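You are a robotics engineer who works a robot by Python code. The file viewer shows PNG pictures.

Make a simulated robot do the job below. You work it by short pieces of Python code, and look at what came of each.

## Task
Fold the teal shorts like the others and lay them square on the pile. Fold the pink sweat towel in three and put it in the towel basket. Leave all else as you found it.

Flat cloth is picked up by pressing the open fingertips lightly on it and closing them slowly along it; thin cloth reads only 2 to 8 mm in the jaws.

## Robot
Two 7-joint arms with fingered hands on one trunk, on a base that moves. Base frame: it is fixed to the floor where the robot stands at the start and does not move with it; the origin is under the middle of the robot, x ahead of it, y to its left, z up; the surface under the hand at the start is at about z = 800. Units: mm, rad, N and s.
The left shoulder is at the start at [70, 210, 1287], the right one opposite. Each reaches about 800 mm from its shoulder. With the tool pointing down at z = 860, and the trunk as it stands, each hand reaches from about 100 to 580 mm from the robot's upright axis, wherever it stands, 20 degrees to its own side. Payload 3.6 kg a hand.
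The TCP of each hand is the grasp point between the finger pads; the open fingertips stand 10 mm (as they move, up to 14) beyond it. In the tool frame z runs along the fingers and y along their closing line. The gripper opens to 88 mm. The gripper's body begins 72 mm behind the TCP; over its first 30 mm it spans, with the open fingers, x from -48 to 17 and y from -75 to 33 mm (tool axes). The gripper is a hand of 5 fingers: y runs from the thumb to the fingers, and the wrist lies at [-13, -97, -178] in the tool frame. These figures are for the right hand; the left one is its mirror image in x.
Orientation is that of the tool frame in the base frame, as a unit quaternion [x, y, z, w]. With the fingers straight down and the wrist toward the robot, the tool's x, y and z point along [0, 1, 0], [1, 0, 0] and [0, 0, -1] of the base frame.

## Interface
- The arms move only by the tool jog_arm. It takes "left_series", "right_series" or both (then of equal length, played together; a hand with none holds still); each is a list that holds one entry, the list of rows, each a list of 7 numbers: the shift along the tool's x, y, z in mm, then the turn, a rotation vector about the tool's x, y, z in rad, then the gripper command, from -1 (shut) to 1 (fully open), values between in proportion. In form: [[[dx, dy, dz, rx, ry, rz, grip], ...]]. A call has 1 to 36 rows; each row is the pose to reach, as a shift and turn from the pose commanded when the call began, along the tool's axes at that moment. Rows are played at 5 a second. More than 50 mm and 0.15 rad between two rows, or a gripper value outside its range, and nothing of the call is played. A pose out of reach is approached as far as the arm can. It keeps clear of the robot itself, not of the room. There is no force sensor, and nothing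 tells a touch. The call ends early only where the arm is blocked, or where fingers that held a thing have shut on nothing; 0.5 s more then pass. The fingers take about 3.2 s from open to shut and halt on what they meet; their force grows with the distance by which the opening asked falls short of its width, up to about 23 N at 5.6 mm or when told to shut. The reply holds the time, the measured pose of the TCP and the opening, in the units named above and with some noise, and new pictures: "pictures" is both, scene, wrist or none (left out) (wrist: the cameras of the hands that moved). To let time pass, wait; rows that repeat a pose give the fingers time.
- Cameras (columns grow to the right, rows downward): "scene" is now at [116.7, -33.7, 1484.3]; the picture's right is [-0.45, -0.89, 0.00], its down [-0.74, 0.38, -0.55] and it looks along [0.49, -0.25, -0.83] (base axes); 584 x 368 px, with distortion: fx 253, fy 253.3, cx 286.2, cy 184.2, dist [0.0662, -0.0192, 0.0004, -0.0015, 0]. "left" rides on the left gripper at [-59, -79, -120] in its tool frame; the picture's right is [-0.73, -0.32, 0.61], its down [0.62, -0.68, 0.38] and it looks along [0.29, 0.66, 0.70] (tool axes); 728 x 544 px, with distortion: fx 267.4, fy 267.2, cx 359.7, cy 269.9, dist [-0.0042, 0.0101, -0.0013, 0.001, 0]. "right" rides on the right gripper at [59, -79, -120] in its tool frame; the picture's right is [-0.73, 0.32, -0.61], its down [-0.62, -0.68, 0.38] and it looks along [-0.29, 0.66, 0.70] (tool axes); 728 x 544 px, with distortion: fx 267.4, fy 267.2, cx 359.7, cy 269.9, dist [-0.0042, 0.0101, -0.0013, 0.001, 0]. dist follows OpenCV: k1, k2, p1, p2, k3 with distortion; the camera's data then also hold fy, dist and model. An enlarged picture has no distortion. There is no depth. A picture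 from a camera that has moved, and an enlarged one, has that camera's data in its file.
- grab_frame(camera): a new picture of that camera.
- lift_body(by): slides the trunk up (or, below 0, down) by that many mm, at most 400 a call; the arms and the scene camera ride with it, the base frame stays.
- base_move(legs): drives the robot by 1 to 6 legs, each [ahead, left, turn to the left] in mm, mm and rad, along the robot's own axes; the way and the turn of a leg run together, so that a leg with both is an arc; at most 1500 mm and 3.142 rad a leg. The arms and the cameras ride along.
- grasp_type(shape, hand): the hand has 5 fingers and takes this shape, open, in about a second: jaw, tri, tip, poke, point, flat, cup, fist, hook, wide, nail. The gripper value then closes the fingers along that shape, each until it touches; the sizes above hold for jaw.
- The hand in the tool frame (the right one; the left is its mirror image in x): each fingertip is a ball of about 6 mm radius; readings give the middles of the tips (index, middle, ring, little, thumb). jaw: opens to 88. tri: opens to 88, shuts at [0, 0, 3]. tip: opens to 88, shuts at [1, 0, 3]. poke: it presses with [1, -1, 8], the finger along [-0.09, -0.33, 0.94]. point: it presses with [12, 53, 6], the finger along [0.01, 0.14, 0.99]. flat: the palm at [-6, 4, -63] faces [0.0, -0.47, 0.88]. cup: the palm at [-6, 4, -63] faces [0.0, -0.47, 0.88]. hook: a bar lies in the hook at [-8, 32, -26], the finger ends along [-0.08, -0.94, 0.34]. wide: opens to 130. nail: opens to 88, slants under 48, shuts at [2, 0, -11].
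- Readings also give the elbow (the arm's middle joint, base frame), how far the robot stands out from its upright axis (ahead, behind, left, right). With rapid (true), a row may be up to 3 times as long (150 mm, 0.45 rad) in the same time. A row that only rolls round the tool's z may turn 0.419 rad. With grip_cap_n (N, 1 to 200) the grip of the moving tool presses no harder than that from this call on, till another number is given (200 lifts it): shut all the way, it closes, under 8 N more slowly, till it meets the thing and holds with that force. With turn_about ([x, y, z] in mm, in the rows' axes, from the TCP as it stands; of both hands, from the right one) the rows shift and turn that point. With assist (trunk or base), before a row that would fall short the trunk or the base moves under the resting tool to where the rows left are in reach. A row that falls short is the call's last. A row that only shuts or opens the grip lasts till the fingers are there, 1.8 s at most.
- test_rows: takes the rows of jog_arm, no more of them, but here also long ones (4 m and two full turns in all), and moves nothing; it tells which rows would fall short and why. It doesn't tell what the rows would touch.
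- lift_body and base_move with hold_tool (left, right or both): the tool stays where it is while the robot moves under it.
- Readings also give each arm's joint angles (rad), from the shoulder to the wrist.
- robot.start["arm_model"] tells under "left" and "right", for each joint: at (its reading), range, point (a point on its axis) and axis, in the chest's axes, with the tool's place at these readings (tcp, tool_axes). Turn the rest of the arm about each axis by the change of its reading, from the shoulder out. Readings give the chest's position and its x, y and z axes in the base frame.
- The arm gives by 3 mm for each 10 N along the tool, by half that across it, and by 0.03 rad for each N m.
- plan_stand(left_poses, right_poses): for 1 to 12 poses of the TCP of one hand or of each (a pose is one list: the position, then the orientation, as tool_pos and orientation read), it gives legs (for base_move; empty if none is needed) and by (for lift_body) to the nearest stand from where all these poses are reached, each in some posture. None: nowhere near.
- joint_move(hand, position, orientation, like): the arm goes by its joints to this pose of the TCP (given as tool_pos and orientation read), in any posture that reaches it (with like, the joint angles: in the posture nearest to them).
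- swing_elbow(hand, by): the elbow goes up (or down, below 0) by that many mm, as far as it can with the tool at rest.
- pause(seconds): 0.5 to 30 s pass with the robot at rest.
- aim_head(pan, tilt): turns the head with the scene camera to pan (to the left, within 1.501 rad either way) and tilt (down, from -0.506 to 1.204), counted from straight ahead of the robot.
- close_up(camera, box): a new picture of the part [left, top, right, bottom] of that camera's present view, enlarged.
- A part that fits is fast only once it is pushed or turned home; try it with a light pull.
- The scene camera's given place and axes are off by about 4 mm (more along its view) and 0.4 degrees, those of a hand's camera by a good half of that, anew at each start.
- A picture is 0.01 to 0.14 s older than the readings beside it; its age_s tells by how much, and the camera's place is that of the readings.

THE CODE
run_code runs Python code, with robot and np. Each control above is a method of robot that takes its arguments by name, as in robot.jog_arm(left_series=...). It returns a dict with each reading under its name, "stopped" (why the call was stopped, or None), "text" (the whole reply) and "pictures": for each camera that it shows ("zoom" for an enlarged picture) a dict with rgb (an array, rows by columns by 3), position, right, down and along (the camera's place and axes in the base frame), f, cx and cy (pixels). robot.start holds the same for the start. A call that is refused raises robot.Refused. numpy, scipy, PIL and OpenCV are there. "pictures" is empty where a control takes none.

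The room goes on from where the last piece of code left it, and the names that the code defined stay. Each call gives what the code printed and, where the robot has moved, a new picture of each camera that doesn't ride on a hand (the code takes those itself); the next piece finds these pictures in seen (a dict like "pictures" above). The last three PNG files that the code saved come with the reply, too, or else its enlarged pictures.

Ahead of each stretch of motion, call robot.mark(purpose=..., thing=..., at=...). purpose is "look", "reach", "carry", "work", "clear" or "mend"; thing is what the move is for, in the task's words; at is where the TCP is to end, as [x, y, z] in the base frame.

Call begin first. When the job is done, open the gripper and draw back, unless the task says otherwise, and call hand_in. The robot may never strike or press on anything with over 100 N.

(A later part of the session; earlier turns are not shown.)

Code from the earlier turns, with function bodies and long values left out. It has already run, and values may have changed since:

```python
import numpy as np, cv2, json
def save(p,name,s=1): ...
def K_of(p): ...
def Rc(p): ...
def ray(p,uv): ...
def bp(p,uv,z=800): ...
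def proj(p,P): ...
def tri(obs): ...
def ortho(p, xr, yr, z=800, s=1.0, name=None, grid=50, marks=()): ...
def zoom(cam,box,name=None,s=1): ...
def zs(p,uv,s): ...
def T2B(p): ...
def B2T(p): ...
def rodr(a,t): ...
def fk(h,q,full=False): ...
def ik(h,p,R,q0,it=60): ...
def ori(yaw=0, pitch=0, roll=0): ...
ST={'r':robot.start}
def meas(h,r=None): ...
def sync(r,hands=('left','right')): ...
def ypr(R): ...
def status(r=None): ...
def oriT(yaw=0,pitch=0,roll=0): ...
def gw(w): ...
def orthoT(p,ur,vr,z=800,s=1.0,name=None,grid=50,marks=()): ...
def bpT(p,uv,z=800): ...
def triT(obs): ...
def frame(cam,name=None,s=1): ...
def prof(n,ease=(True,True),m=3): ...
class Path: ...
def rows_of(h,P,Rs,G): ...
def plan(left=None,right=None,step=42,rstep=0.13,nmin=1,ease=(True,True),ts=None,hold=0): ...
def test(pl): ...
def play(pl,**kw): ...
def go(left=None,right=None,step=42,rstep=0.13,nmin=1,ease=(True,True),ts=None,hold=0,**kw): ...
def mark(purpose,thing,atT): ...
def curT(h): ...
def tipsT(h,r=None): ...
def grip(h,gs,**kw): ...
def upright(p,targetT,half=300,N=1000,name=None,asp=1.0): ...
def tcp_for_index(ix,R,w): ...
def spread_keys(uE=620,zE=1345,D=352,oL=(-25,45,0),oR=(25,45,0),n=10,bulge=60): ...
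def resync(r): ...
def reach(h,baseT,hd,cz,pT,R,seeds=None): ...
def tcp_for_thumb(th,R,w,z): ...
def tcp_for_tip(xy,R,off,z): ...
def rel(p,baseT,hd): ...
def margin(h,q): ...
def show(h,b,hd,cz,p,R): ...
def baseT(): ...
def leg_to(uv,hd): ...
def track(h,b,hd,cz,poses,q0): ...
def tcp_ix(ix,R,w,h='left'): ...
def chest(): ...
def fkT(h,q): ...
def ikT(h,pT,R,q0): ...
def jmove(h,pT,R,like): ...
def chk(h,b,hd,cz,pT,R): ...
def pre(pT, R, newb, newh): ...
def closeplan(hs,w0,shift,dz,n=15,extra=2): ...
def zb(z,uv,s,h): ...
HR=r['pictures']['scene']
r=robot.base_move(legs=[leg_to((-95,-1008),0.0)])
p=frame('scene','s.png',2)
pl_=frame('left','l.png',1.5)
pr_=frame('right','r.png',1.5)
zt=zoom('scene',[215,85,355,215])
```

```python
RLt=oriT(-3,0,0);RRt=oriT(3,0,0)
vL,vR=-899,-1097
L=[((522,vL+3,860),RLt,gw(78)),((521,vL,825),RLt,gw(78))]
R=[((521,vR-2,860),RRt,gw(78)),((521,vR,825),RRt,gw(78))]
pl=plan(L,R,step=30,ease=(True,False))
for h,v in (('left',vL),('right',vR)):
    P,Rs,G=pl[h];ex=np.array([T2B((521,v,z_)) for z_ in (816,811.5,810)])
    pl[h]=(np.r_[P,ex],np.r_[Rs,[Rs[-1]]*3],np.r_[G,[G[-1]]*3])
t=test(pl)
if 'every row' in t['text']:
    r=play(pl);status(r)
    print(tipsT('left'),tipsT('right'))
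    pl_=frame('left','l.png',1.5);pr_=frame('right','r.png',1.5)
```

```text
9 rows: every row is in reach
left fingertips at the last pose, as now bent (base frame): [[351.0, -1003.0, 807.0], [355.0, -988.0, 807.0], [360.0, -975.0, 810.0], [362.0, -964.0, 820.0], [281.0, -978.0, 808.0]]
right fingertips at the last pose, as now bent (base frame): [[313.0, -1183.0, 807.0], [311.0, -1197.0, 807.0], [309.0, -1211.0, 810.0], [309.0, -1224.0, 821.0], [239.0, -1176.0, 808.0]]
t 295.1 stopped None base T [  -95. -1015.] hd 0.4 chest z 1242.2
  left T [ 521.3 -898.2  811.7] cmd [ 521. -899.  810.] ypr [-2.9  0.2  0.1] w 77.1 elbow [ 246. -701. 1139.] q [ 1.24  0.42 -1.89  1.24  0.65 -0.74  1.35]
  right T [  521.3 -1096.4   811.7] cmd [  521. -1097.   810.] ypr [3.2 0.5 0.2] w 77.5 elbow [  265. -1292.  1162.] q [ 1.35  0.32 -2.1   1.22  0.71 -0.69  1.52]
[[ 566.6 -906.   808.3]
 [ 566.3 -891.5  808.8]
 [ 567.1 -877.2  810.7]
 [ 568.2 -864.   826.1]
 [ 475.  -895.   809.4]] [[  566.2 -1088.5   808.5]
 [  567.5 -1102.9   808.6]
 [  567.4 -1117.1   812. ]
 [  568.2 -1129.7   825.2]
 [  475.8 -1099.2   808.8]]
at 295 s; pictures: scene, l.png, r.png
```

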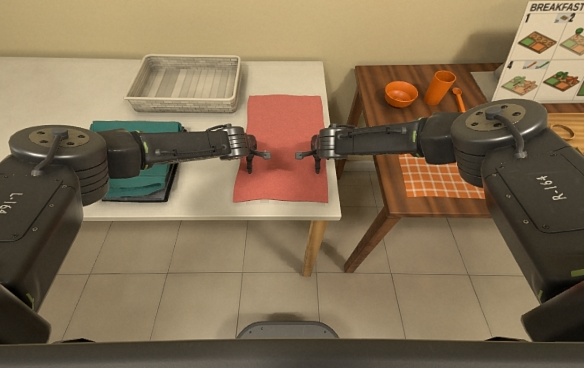

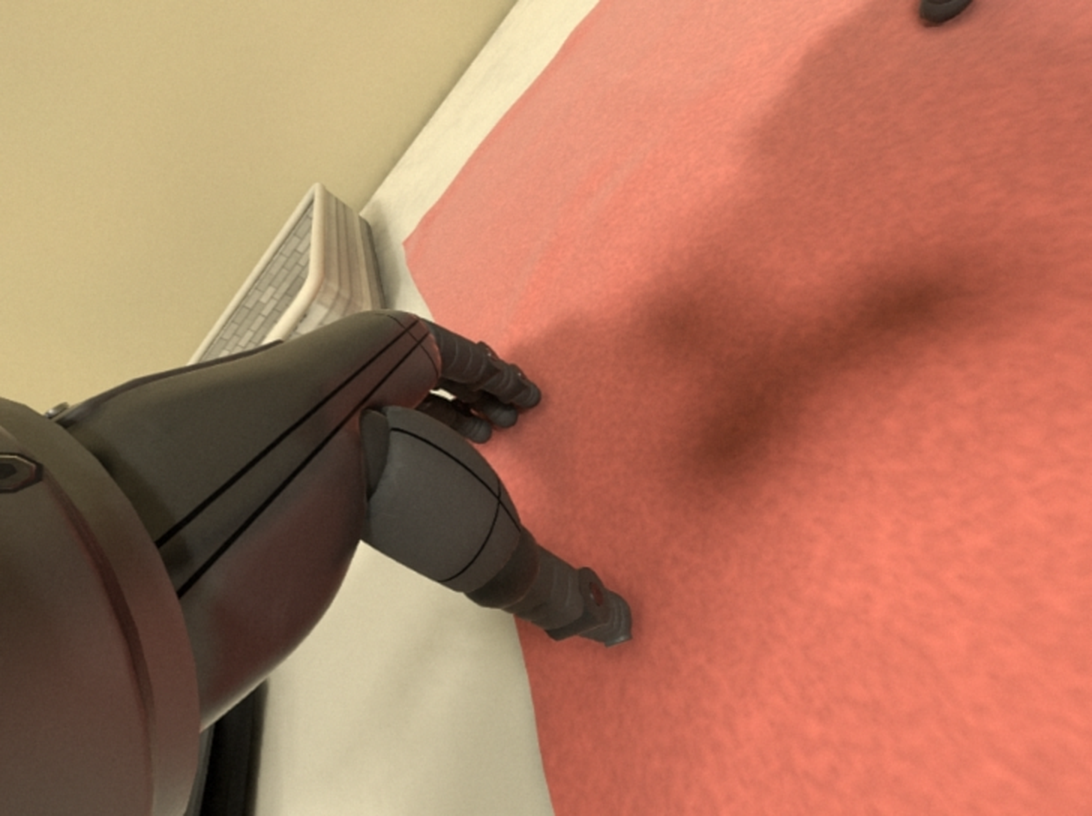

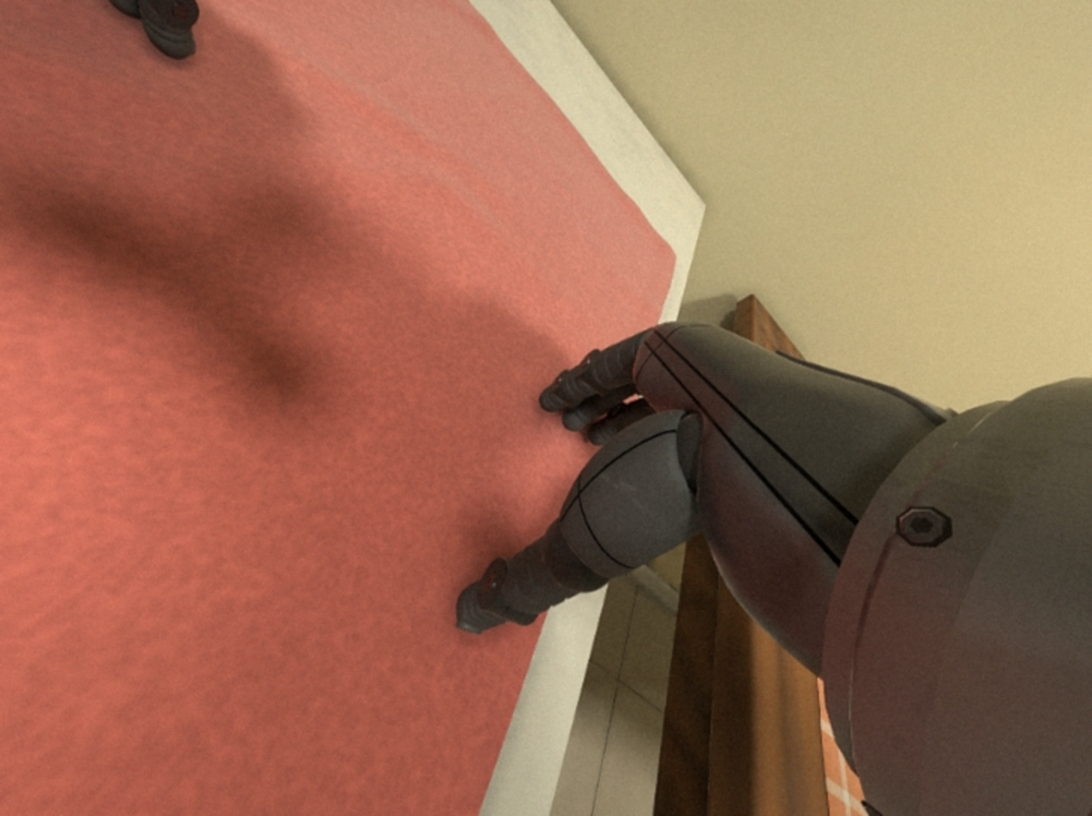

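```python
mark('work','pink sweat towel',(521,vL,810))
pl=closeplan(['left','right'],78,0,0.5,n=20,extra=2)
r=play(pl,grip_cap_n=11);status(r)
print(tipsT('left'),tipsT('right'))
pl_=frame('left','l.png',1.5);pr_=frame('right','r.png',1.5)
zt=zoom('scene',[215,85,355,215])
orthoT(zt,(320,880),(-1200,-800),z=803,s=1.6,name='o.png')
```

```text
t 307.4 stopped None base T [  -95. -1015.] hd 0.4 chest z 1242.1
  left T [ 521.  -899.   811.8] cmd [ 521.  -899.   810.5] ypr [-3.   0.2  0. ] w 9.1 elbow [ 247. -700. 1139.] q [ 1.24  0.42 -1.89  1.24  0.66 -0.74  1.35]
  right T [  521.6 -1095.6   811.6] cmd [  521.  -1097.    810.5] ypr [3.3 0.3 0.3] w 9.5 elbow [  265. -1292.  1162.] q [ 1.35  0.32 -2.1   1.22  0.71 -0.69  1.52]
[[ 531.3 -904.6  809. ]
 [ 531.5 -890.   809.5]
 [ 527.9 -876.   812. ]
 [ 530.6 -863.4  821.8]
 [ 517.2 -899.7  810.2]] [[  531.9 -1090.4   809.3]
 [  532.7 -1103.6   808.4]
 [  528.4 -1118.4   811.8]
 [  530.1 -1130.3   821.6]
 [  516.8 -1095.5   811.1]]
at 307 s; pictures: scene, l.png, r.png, o.png
```

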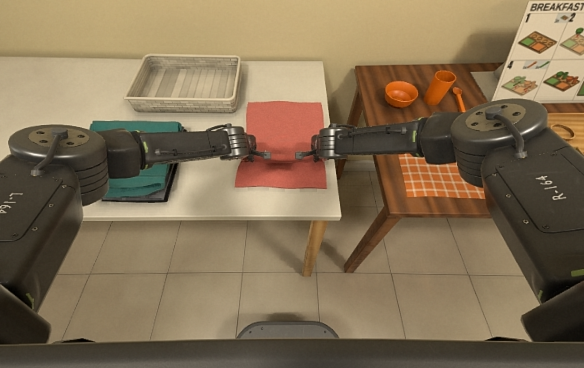

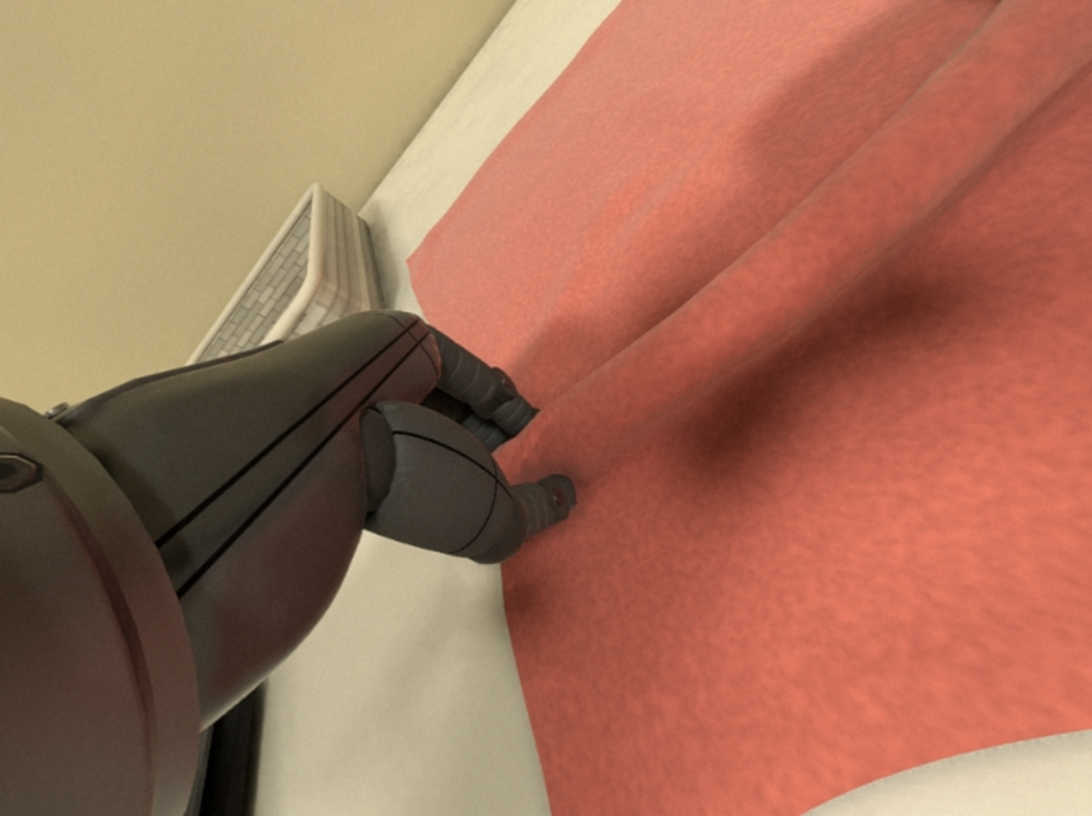

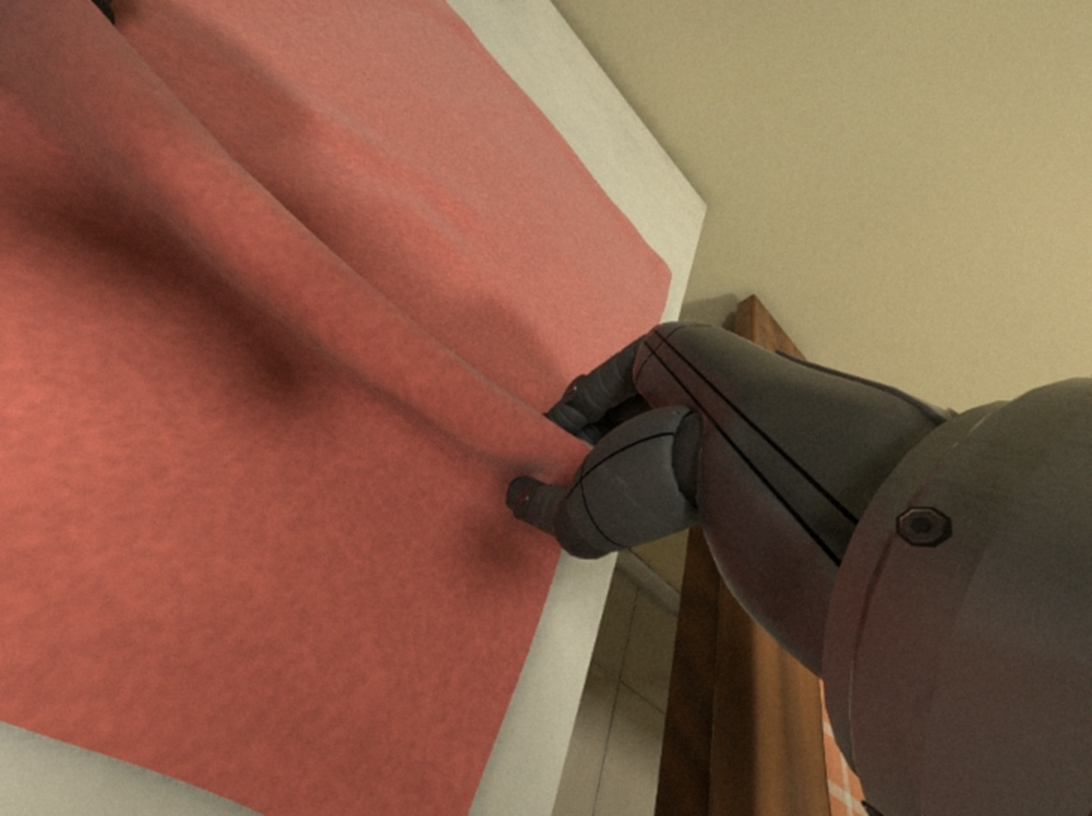

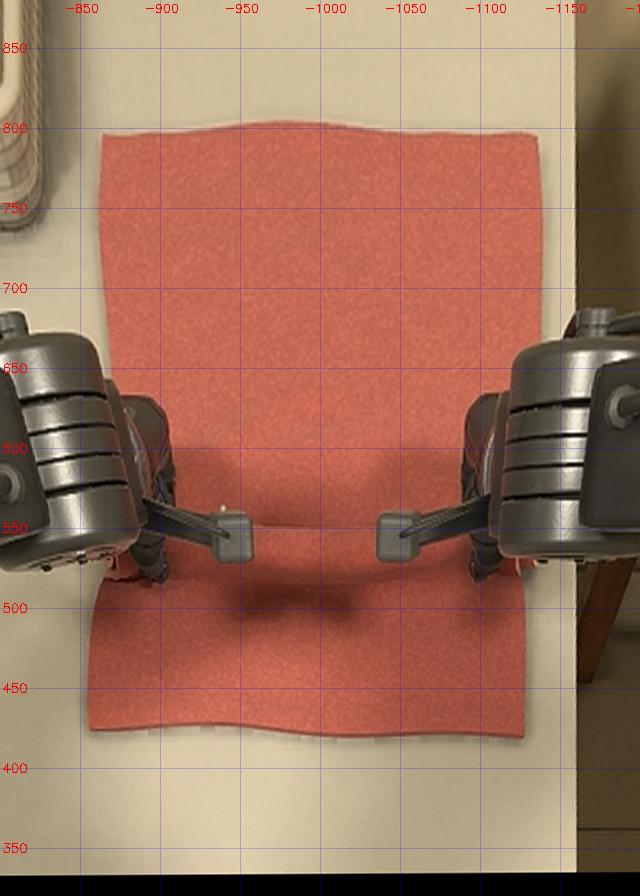

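```python
for uend,pt in [(315,8),(330,8),(345,8)]:
    L=[((518,vL,870),oriT(-3,0,0)),((470,vL,1010),oriT(-3,3,0)),((400,vL,1100),oriT(-3,pt,0)),((uend,vL,1105),oriT(-3,pt,0))]
    R=[((518,vR,870),oriT(3,0,0)),((470,vR,1010),oriT(3,3,0)),((400,vR,1100),oriT(3,pt,0)),((uend,vR,1105),oriT(3,pt,0))]
    pl=plan(L,R,step=26)
    t=test(pl)
    if 'every row' in t['text']: break
```

```text
22 rows: left hand would fall short: row 22 (row 22: joint 4 at its end (1 is at the shoulder); short by 6.0 mm and 0.0 rad; the last pose is in reach with the trunk moved by -50.0 mm; with assist the robot looks for a place from which the rows are in reach)
left fingertips at the last pose, as now bent (base frame): [[126.0, -952.0, 1104.0], [129.0, -938.0, 1103.0], [128.0, -923.0, 1106.0], [132.0, -911.0, 1116.0], [113.0, -944.0, 1103.0]]
right fingertips at the last pose, as now bent (base frame): [[85.0, -1136.0, 1103.0], [83.0, -1148.0, 1103.0], [77.0, -1162.0, 1105.0], [74.0, -1173.0, 1115.0], [70.0, -1136.0, 1104.0]]
21 rows: every row is in reach
left fingertips at the last pose, as now bent (base frame): [[141.0, -955.0, 1104.0], [144.0, -941.0, 1103.0], [143.0, -927.0, 1106.0], [147.0, -914.0, 1116.0], [127.0, -947.0, 1103.0]]
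right fingertips at the last pose, as now bent (base frame): [[100.0, -1139.0, 1103.0], [98.0, -1152.0, 1103.0], [91.0, -1165.0, 1105.0], [89.0, -1177.0, 1116.0], [84.0, -1139.0, 1104.0]]
at 307 s; pictures: scene
```

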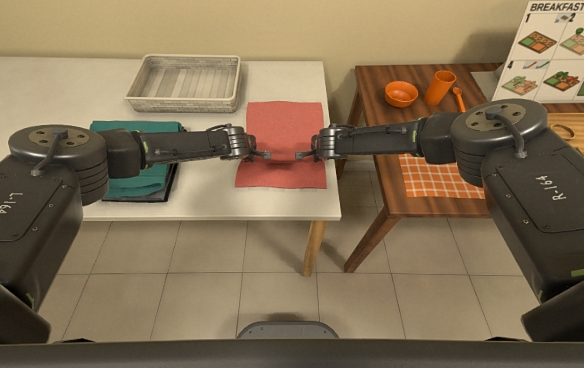

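```python
L=[((518,vL,870),oriT(-3,0,0)),((470,vL,1010),oriT(-3,2,0)),((400,vL,1100),oriT(-3,5,0)),((325,vL,1102),oriT(-3,4,0))]
R=[((518,vR,870),oriT(3,0,0)),((470,vR,1010),oriT(3,2,0)),((400,vR,1100),oriT(3,5,0)),((325,vR,1102),oriT(3,4,0))]
pl=plan(L,R,step=24)
t=test(pl)
if 'every row' in t['text']:
    mark('work','pink sweat towel',(325,vL,1102))
    r=play(pl);status(r)
    pl_=frame('left','l.png',1.5);pr_=frame('right','r.png',1.5)
    z=zoom('scene',[190,80,380,240],'z.png',2)
```

```text
23 rows: every row is in reach
left fingertips at the last pose, as now bent (base frame): [[136.0, -954.0, 1100.0], [139.0, -940.0, 1100.0], [138.0, -926.0, 1102.0], [143.0, -913.0, 1112.0], [122.0, -946.0, 1101.0]]
right fingertips at the last pose, as now bent (base frame): [[95.0, -1138.0, 1099.0], [93.0, -1151.0, 1099.0], [86.0, -1164.0, 1102.0], [85.0, -1176.0, 1112.0], [79.0, -1138.0, 1101.0]]
t 312.5 stopped None base T [  -95. -1015.] hd 0.4 chest z 1242.5
  left T [ 325.2 -897.4 1101.8] cmd [ 325. -899. 1102.] ypr [-2.7  4.1 -0.1] w 8.0 elbow [ 175. -607. 1372.] q [ 2.2   0.76 -2.09  2.46  1.05 -1.24  1.76]
  right T [  324.5 -1095.9  1102.1] cmd [  325. -1097.  1102.] ypr [3.  4.1 0.2] w 8.7 elbow [  193. -1382.  1392.] q [ 2.23  0.63 -2.1   2.44  1.08 -1.22  1.86]
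at 314 s; pictures: scene, l.png, r.png, z.png
```

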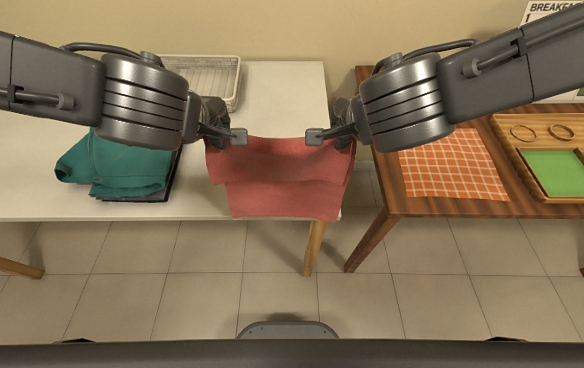

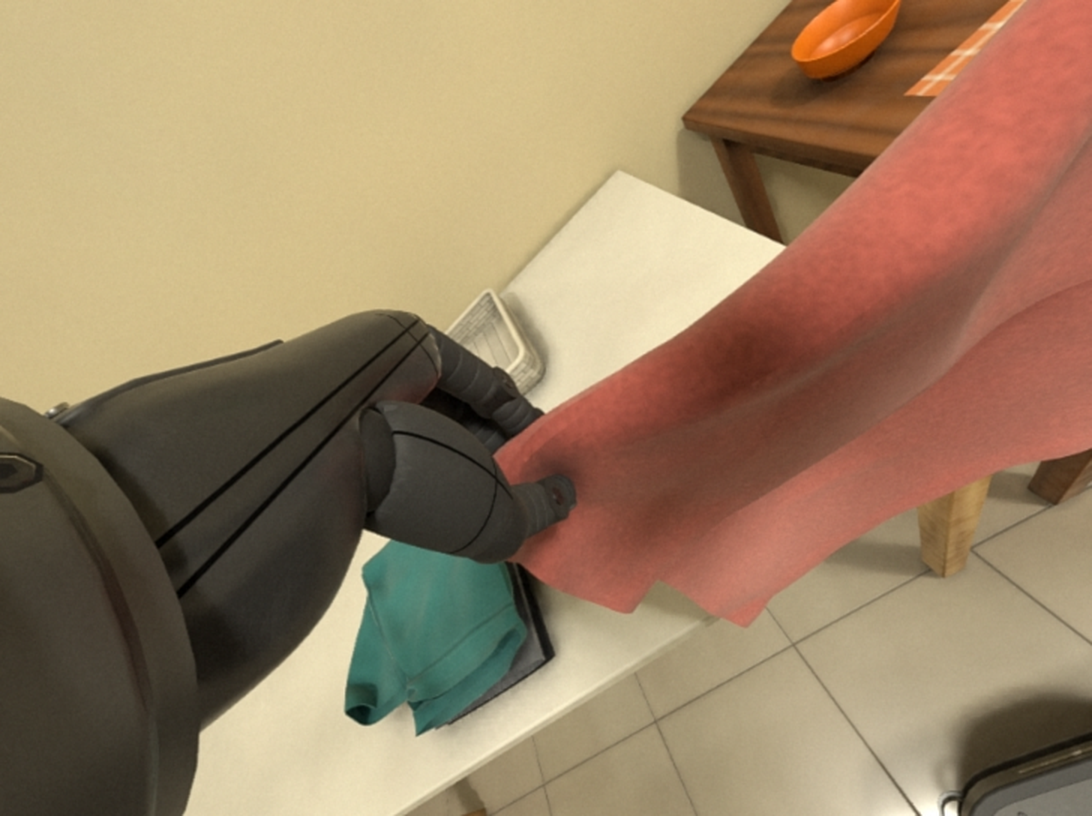

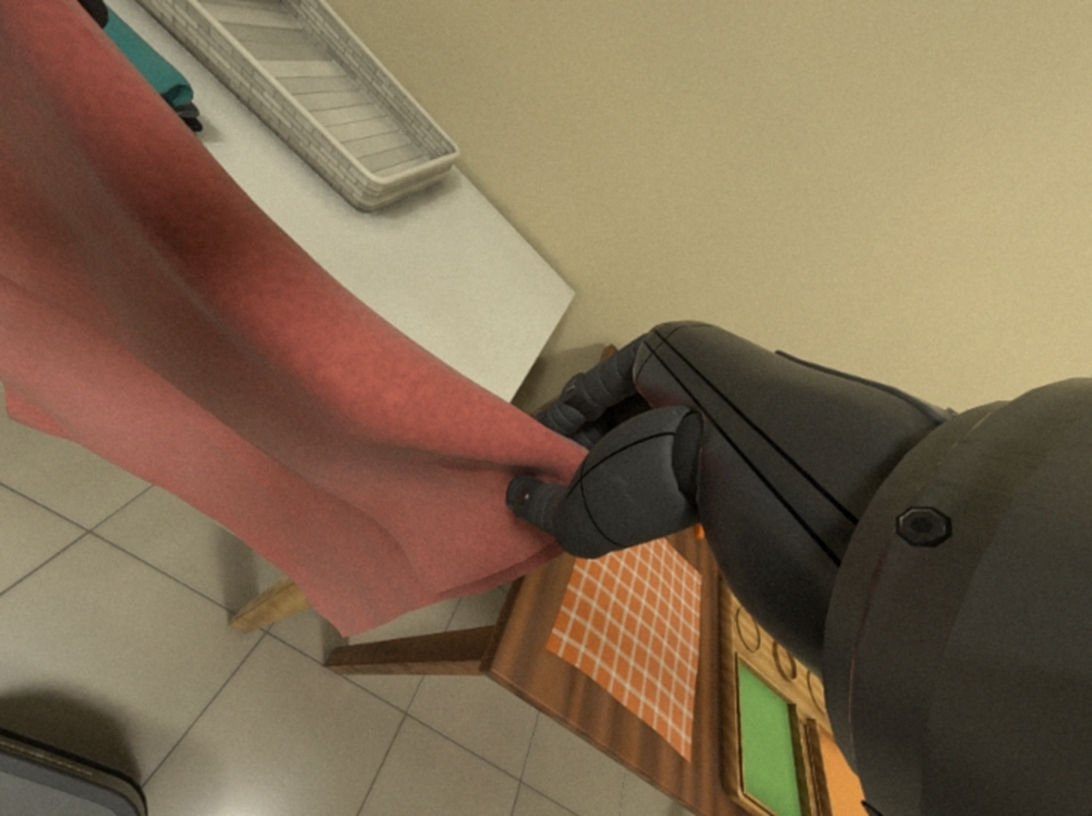

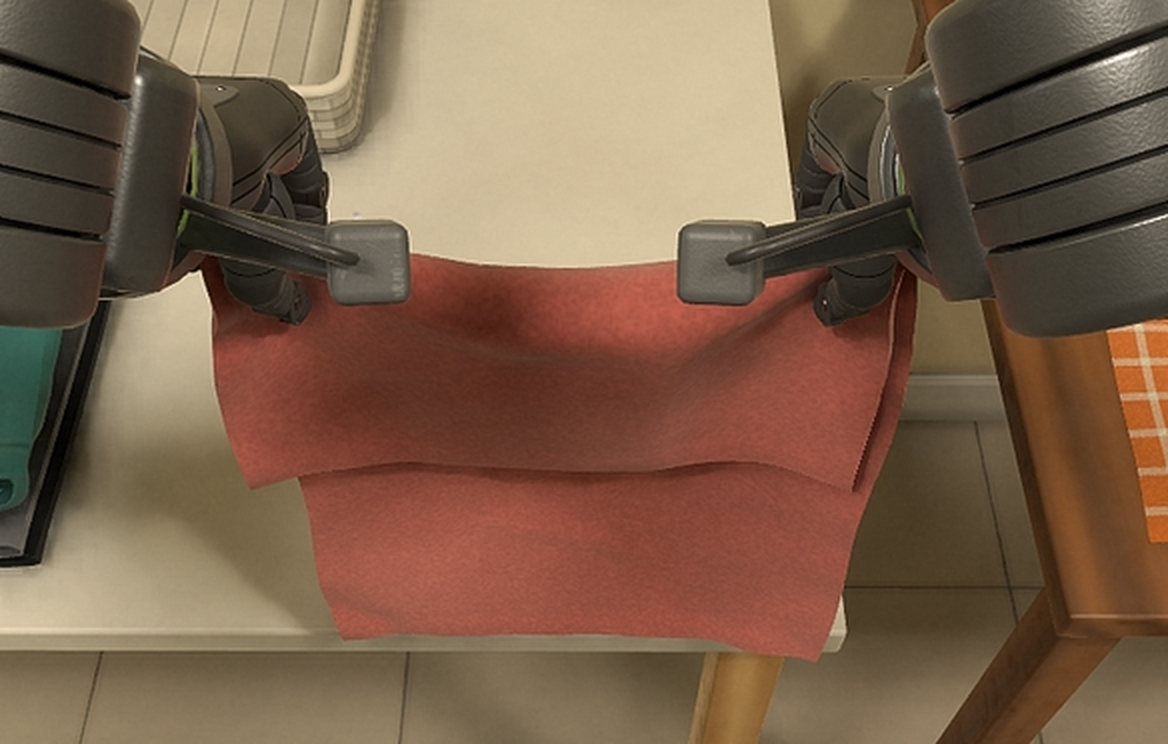

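```python
print('long L',triT([zs(z,(343,639),2),zs(pl_,(746,627),1.5),zs(pr_,(10,418),1.5)]))
print('long R',triT([zs(z,(817,661),2),zs(pr_,(345,637),1.5)]))
print('short L',triT([zs(z,(250,490),2),zs(pl_,(631,613),1.5)]))
print('short R',triT([zs(z,(855,491),2),zs(pr_,(436,598),1.5)]))
```

```text
long L (array([ 304.5, -875.8,  844.3]), [2.5, 4.2, 3.5])
long R (array([  300.9, -1134.4,   830.5]), [0.7, 0.7])
short L (array([ 302.5, -862. , 1003.5]), [0.0, 0.0])
short R (array([  308.4, -1125.6,   995.4]), [0.3, 0.3])
at 314 s; pictures: none, as the robot has not moved
```

```python
L=[((322,vL,1062),oriT(-3,3,0)),((345,vL,1048),oriT(-3,2,0)),((430,vL,1042),oriT(-3,0,0)),((480,vL,1005),oriT(-3,0,0)),((520,vL,965),oriT(-3,2,0))]
R=[((322,vR,1062),oriT(3,3,0)),((345,vR,1048),oriT(3,2,0)),((430,vR,1042),oriT(3,0,0)),((480,vR,1005),oriT(3,0,0)),((520,vR,965),oriT(3,2,0))]
pl=plan(L,R,step=17)
t=test(pl)
if 'every row' in t['text']:
    mark('work','pink sweat towel',(540,vL,925))
    r=play(pl);status(r)
    pl_=frame('left','l.png',1.5);pr_=frame('right','r.png',1.5)
    z=zoom('scene',[205,100,365,230],'z.png',2)
```

```text
22 rows: every row is in reach
left fingertips at the last pose, as now bent (base frame): [[325.0, -996.0, 962.0], [328.0, -981.0, 962.0], [328.0, -967.0, 965.0], [333.0, -955.0, 975.0], [313.0, -988.0, 964.0]]
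right fingertips at the last pose, as now bent (base frame): [[286.0, -1178.0, 962.0], [283.0, -1193.0, 962.0], [276.0, -1205.0, 965.0], [275.0, -1218.0, 975.0], [270.0, -1180.0, 965.0]]
t 321.0 stopped None base T [  -95. -1015.] hd 0.4 chest z 1242.7
  left T [ 519.8 -898.   964.5] cmd [ 520. -899.  965.] ypr [-3.   2.  -0.2] w 6.1 elbow [ 254. -678. 1282.] q [ 1.77  0.48 -2.19  1.6   0.94 -0.79  1.48]
  right T [  520.4 -1096.6   964.7] cmd [  520. -1097.   965.] ypr [ 3.2  1.8 -0.2] w 8.7 elbow [  264. -1324.  1280.] q [ 1.75  0.42 -2.17  1.58  0.95 -0.83  1.5 ]
at 322 s; pictures: scene, l.png, r.png, z.png
```

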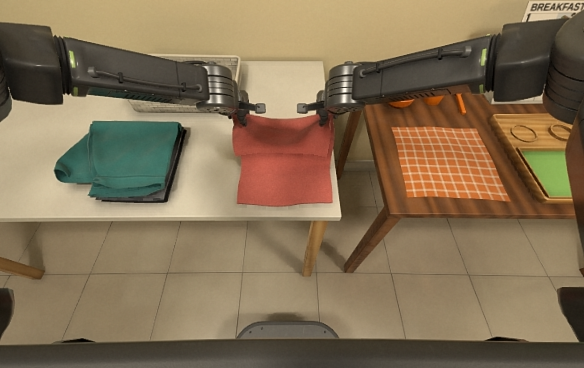

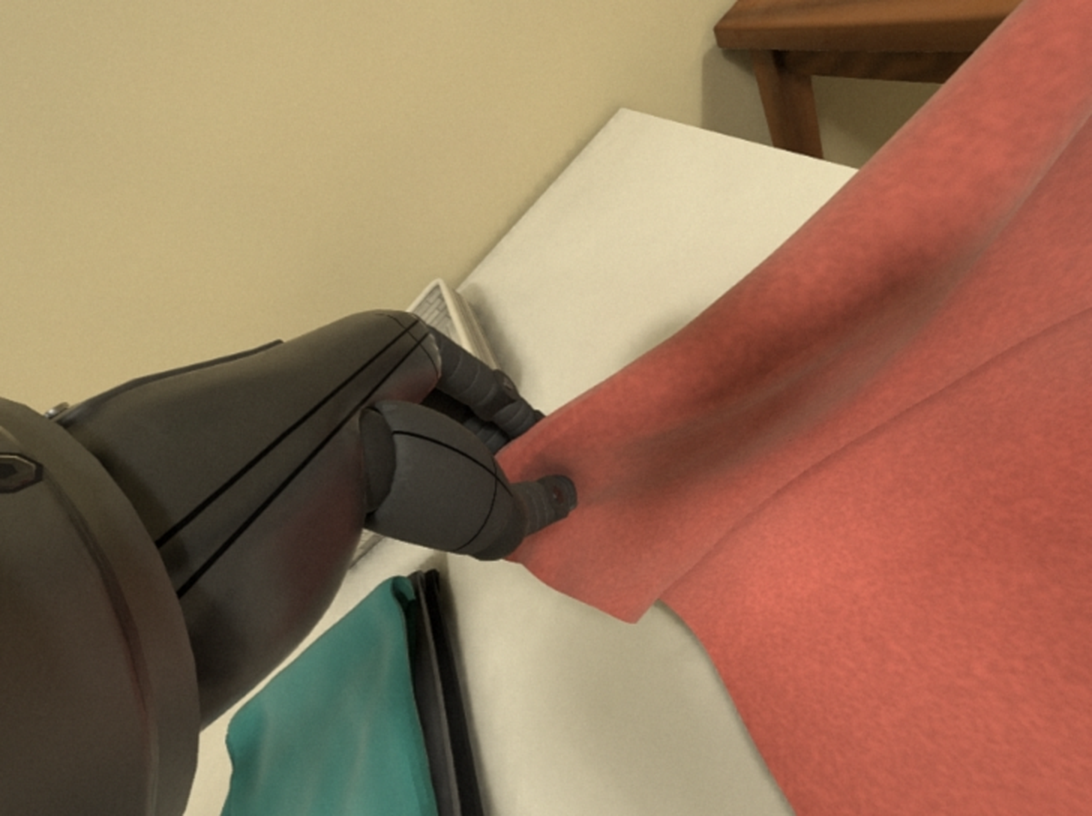

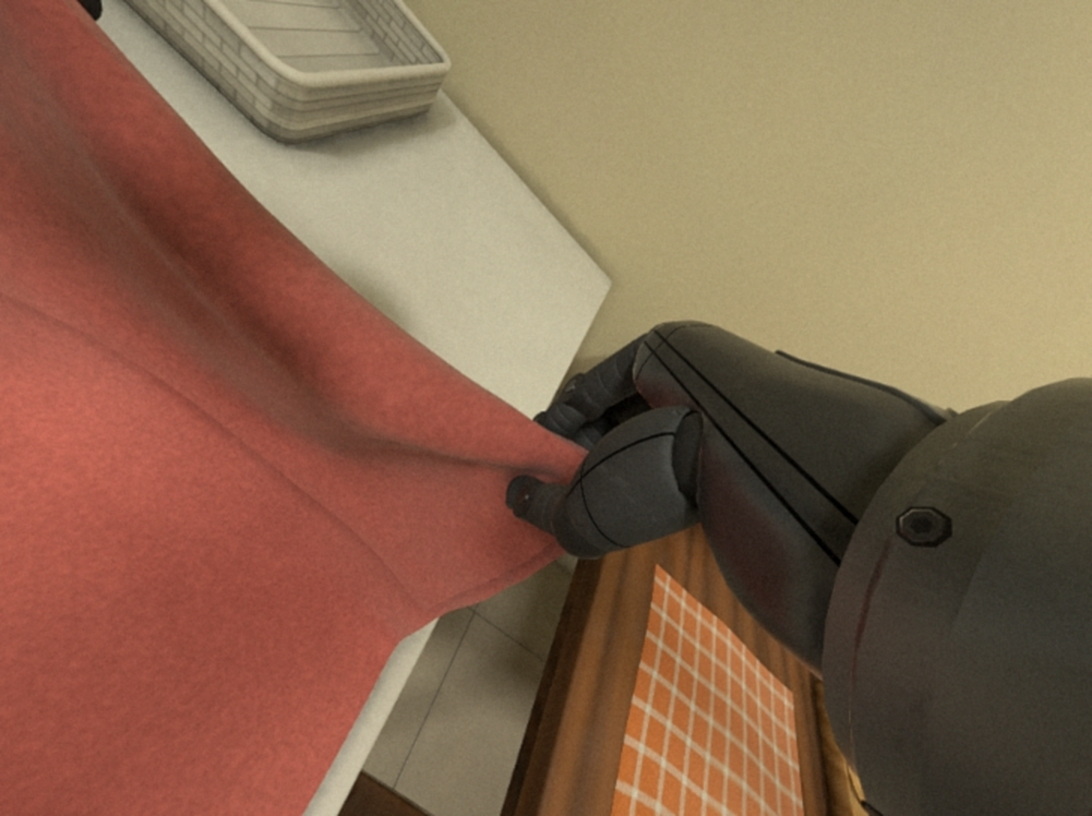

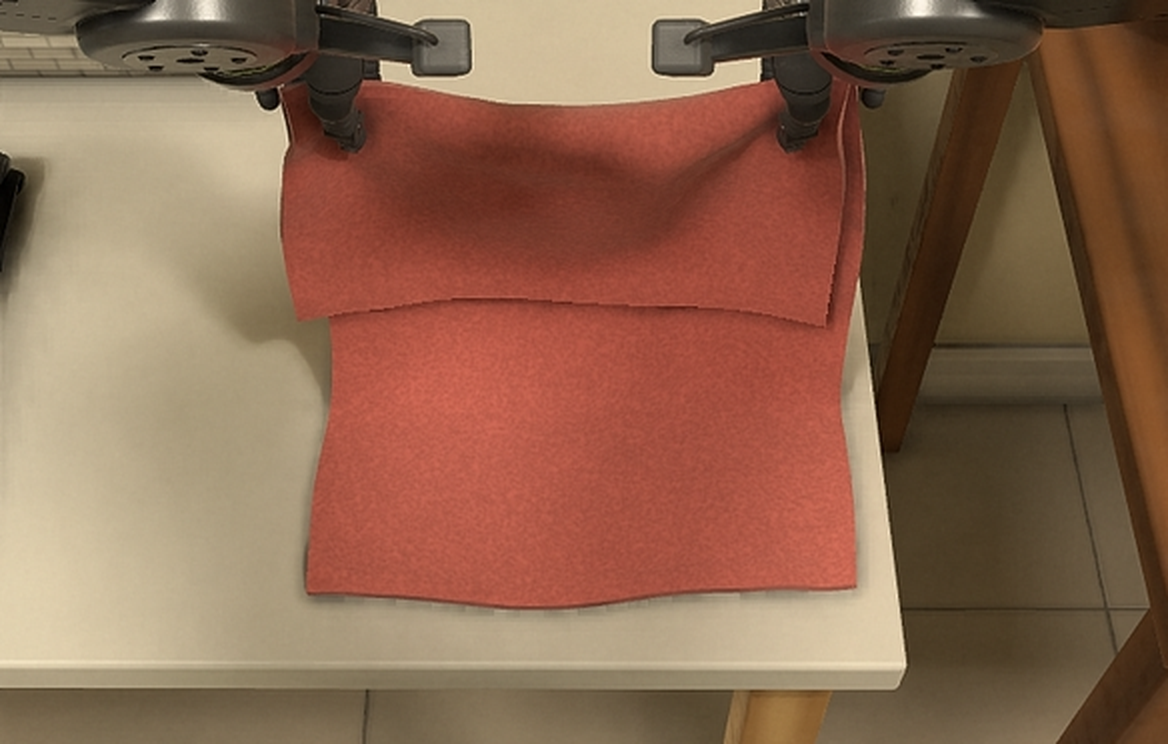

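```python
print('edge',[zb(z,uv,2,804).tolist() for uv in [(307,591),(540,606),(856,586)]])
print('short L',triT([zs(z,(298,321),2),zs(pl_,(636,622),1.5)]))
print('short R',triT([zs(z,(826,326),2),zs(pr_,(432,616),1.5)]))
print('short mid',[zb(z,(500,299),2,h).tolist() for h in (850,860)])
```

```text
edge [[370.0, -869.0, 804.0], [362.0, -984.0, 804.0], [374.0, -1140.0, 804.0]]
short L (array([ 489.4, -862. ,  865.8]), [0.6, 0.6])
short R (array([  489.7, -1126.7,   864.5]), [0.8, 0.8])
short mid [[518.0, -961.0, 850.0], [509.0, -962.0, 860.0]]
at 322 s; pictures: none, as the robot has not moved
```

```python
L=[((536,vL,935),oriT(-3,10,0)),((526,vL,912),oriT(-3,18,0)),((495,vL,898),oriT(-3,25,0))]
R=[((536,vR,935),oriT(3,10,0)),((526,vR,912),oriT(3,18,0)),((495,vR,898),oriT(3,25,0))]
pl=plan(L,R,step=13,rstep=0.06)
t=test(pl)
if 'every row' in t['text']:
    mark('work','pink sweat towel',(410,vL,830))
    r=play(pl,grip_cap_n=13);status(r)
    pl_=frame('left','l.png',1.5);pr_=frame('right','r.png',1.5)
    z=zoom('scene',[205,100,365,230],'z.png',2)
```

```text
10 rows: every row is in reach
left fingertips at the last pose, as now bent (base frame): [[301.0, -990.0, 900.0], [304.0, -977.0, 899.0], [303.0, -962.0, 900.0], [303.0, -948.0, 910.0], [289.0, -983.0, 895.0]]
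right fingertips at the last pose, as now bent (base frame): [[262.0, -1173.0, 899.0], [258.0, -1188.0, 899.0], [251.0, -1200.0, 900.0], [246.0, -1212.0, 909.0], [246.0, -1175.0, 896.0]]
t 327.2 stopped None base T [  -95. -1015.] hd 0.4 chest z 1242.6
  left T [ 495.1 -898.1  897.5] cmd [ 495. -899.  898.] ypr [-3.  25.1 -0.1] w 3.0 elbow [ 241. -657. 1190.] q [ 1.44  0.56 -2.14  1.76 -0.01 -1.06  2.02]
  right T [  495.2 -1096.5   898.2] cmd [  495. -1097.   898.] ypr [ 3.1 24.9 -0.3] w 8.0 elbow [  256. -1340.  1195.] q [ 1.46  0.48 -2.17  1.74  0.04 -1.11  2.05]
at 329 s; pictures: scene, l.png, r.png, z.png
```

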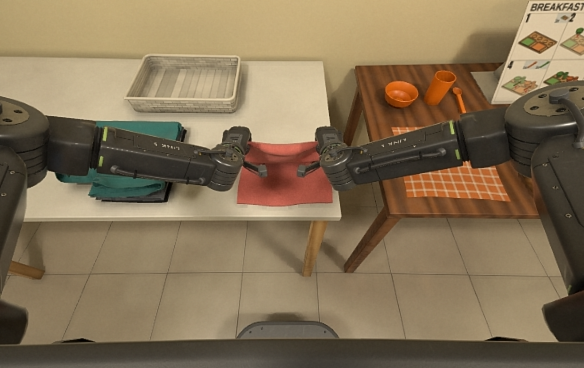

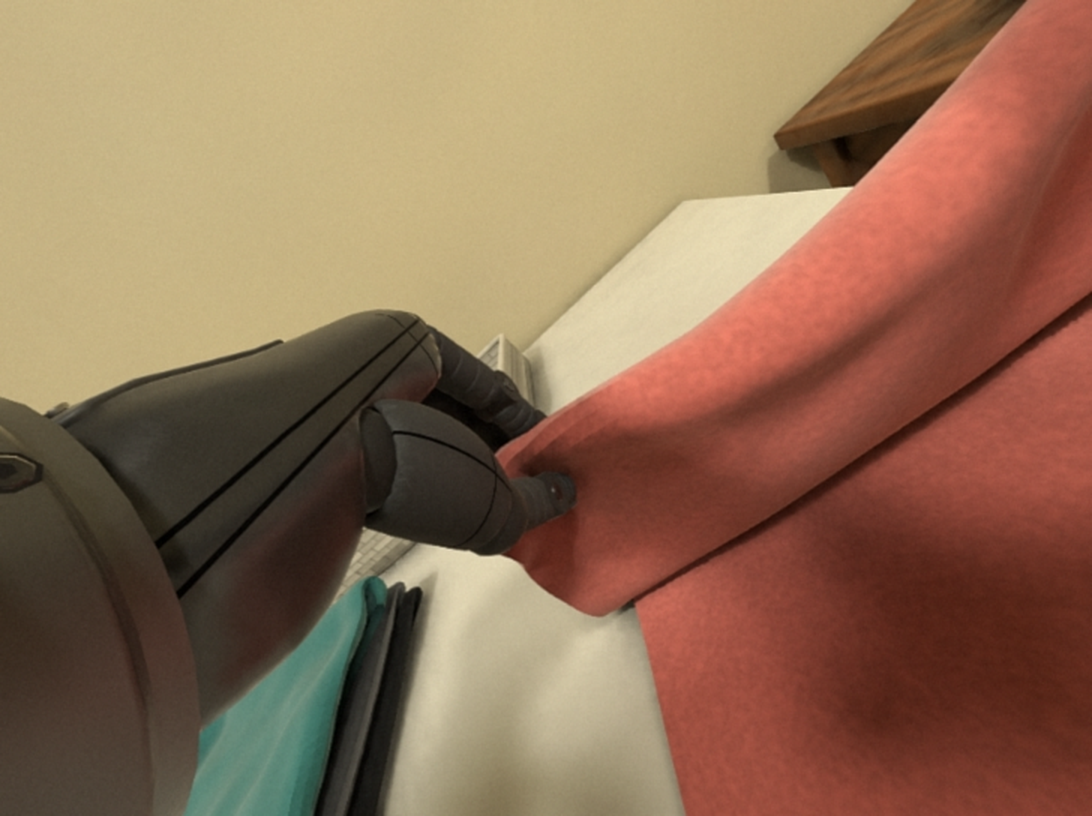

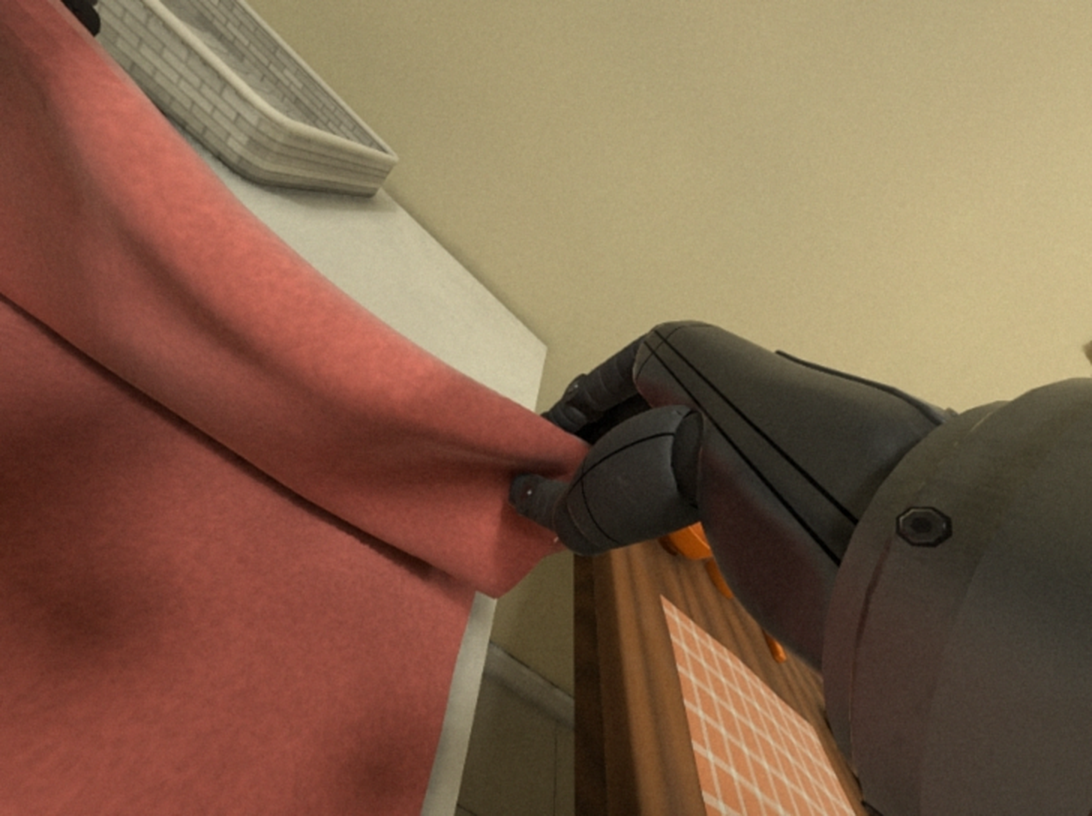

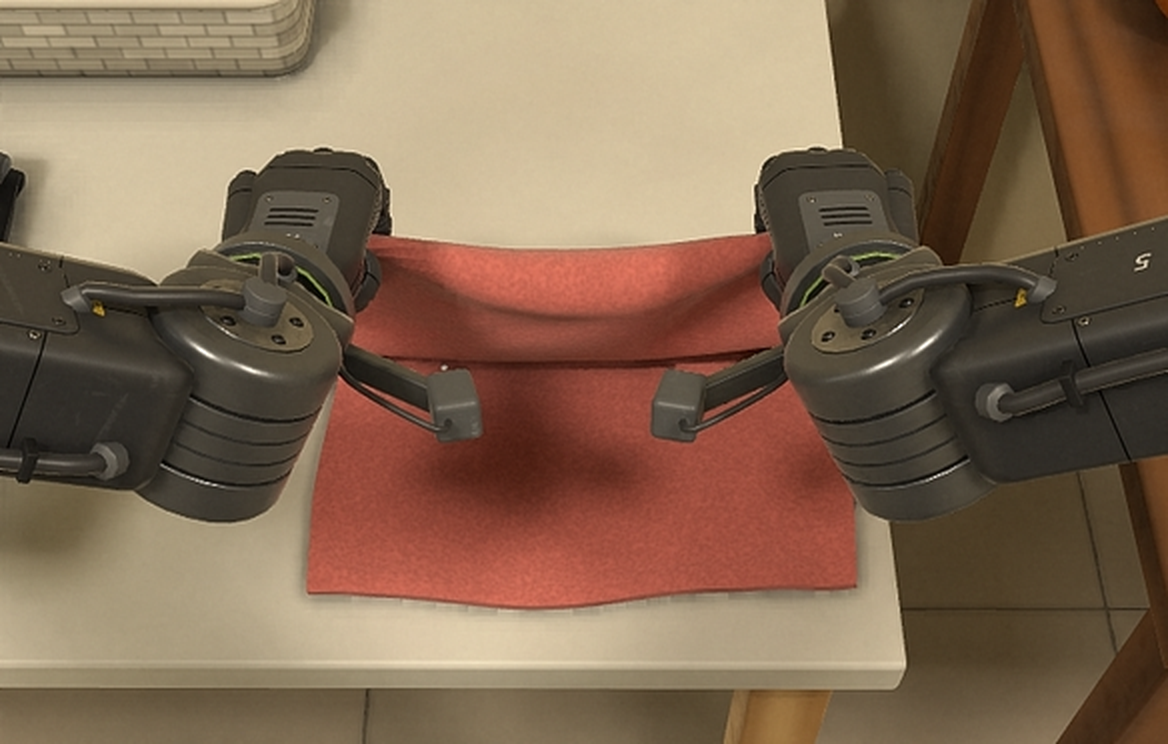

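```python
vL2,vR2=vL-7,vR-8
L=[((458,vL-3,874),oriT(-3,31,0)),((426,vL2,848),oriT(-3,37,0)),((405,vL2,830),oriT(-3,40,0))]
R=[((459,vR-4,874),oriT(3,31,0)),((428,vR2,848),oriT(3,37,0)),((407,vR2,830),oriT(3,40,0))]
pl=plan(L,R,step=13,rstep=0.06)
t=test(pl)
if 'every row' in t['text']:
    r=play(pl);status(r)
    pl_=frame('left','l.png',1.5);pr_=frame('right','r.png',1.5)
    z=zoom('scene',[205,100,365,230],'z.png',2)
```

```text
12 rows: every row is in reach
left fingertips at the last pose, as now bent (base frame): [[212.0, -978.0, 833.0], [214.0, -963.0, 833.0], [212.0, -949.0, 832.0], [209.0, -935.0, 840.0], [201.0, -971.0, 827.0]]
right fingertips at the last pose, as now bent (base frame): [[174.0, -1163.0, 834.0], [171.0, -1176.0, 834.0], [163.0, -1189.0, 833.0], [155.0, -1201.0, 841.0], [160.0, -1164.0, 827.0]]
t 334.5 stopped None base T [  -95. -1015.] hd 0.4 chest z 1243.0
  left T [ 404.9 -905.4  829.8] cmd [ 405. -906.  830.] ypr [-3.  40.1 -0.1] w 3.0 elbow [ 160. -640. 1058.] q [ 0.82  0.64 -1.83  1.77 -0.72 -1.3   2.02]
  right T [  407.2 -1104.4   829.4] cmd [  407. -1105.   830.] ypr [ 3.1 40.  -0.1] w 8.0 elbow [  165. -1373.  1054.] q [ 0.81  0.61 -1.82  1.76 -0.7  -1.31  1.99]
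at 334 s; pictures: scene, l.png, r.png, z.png
```

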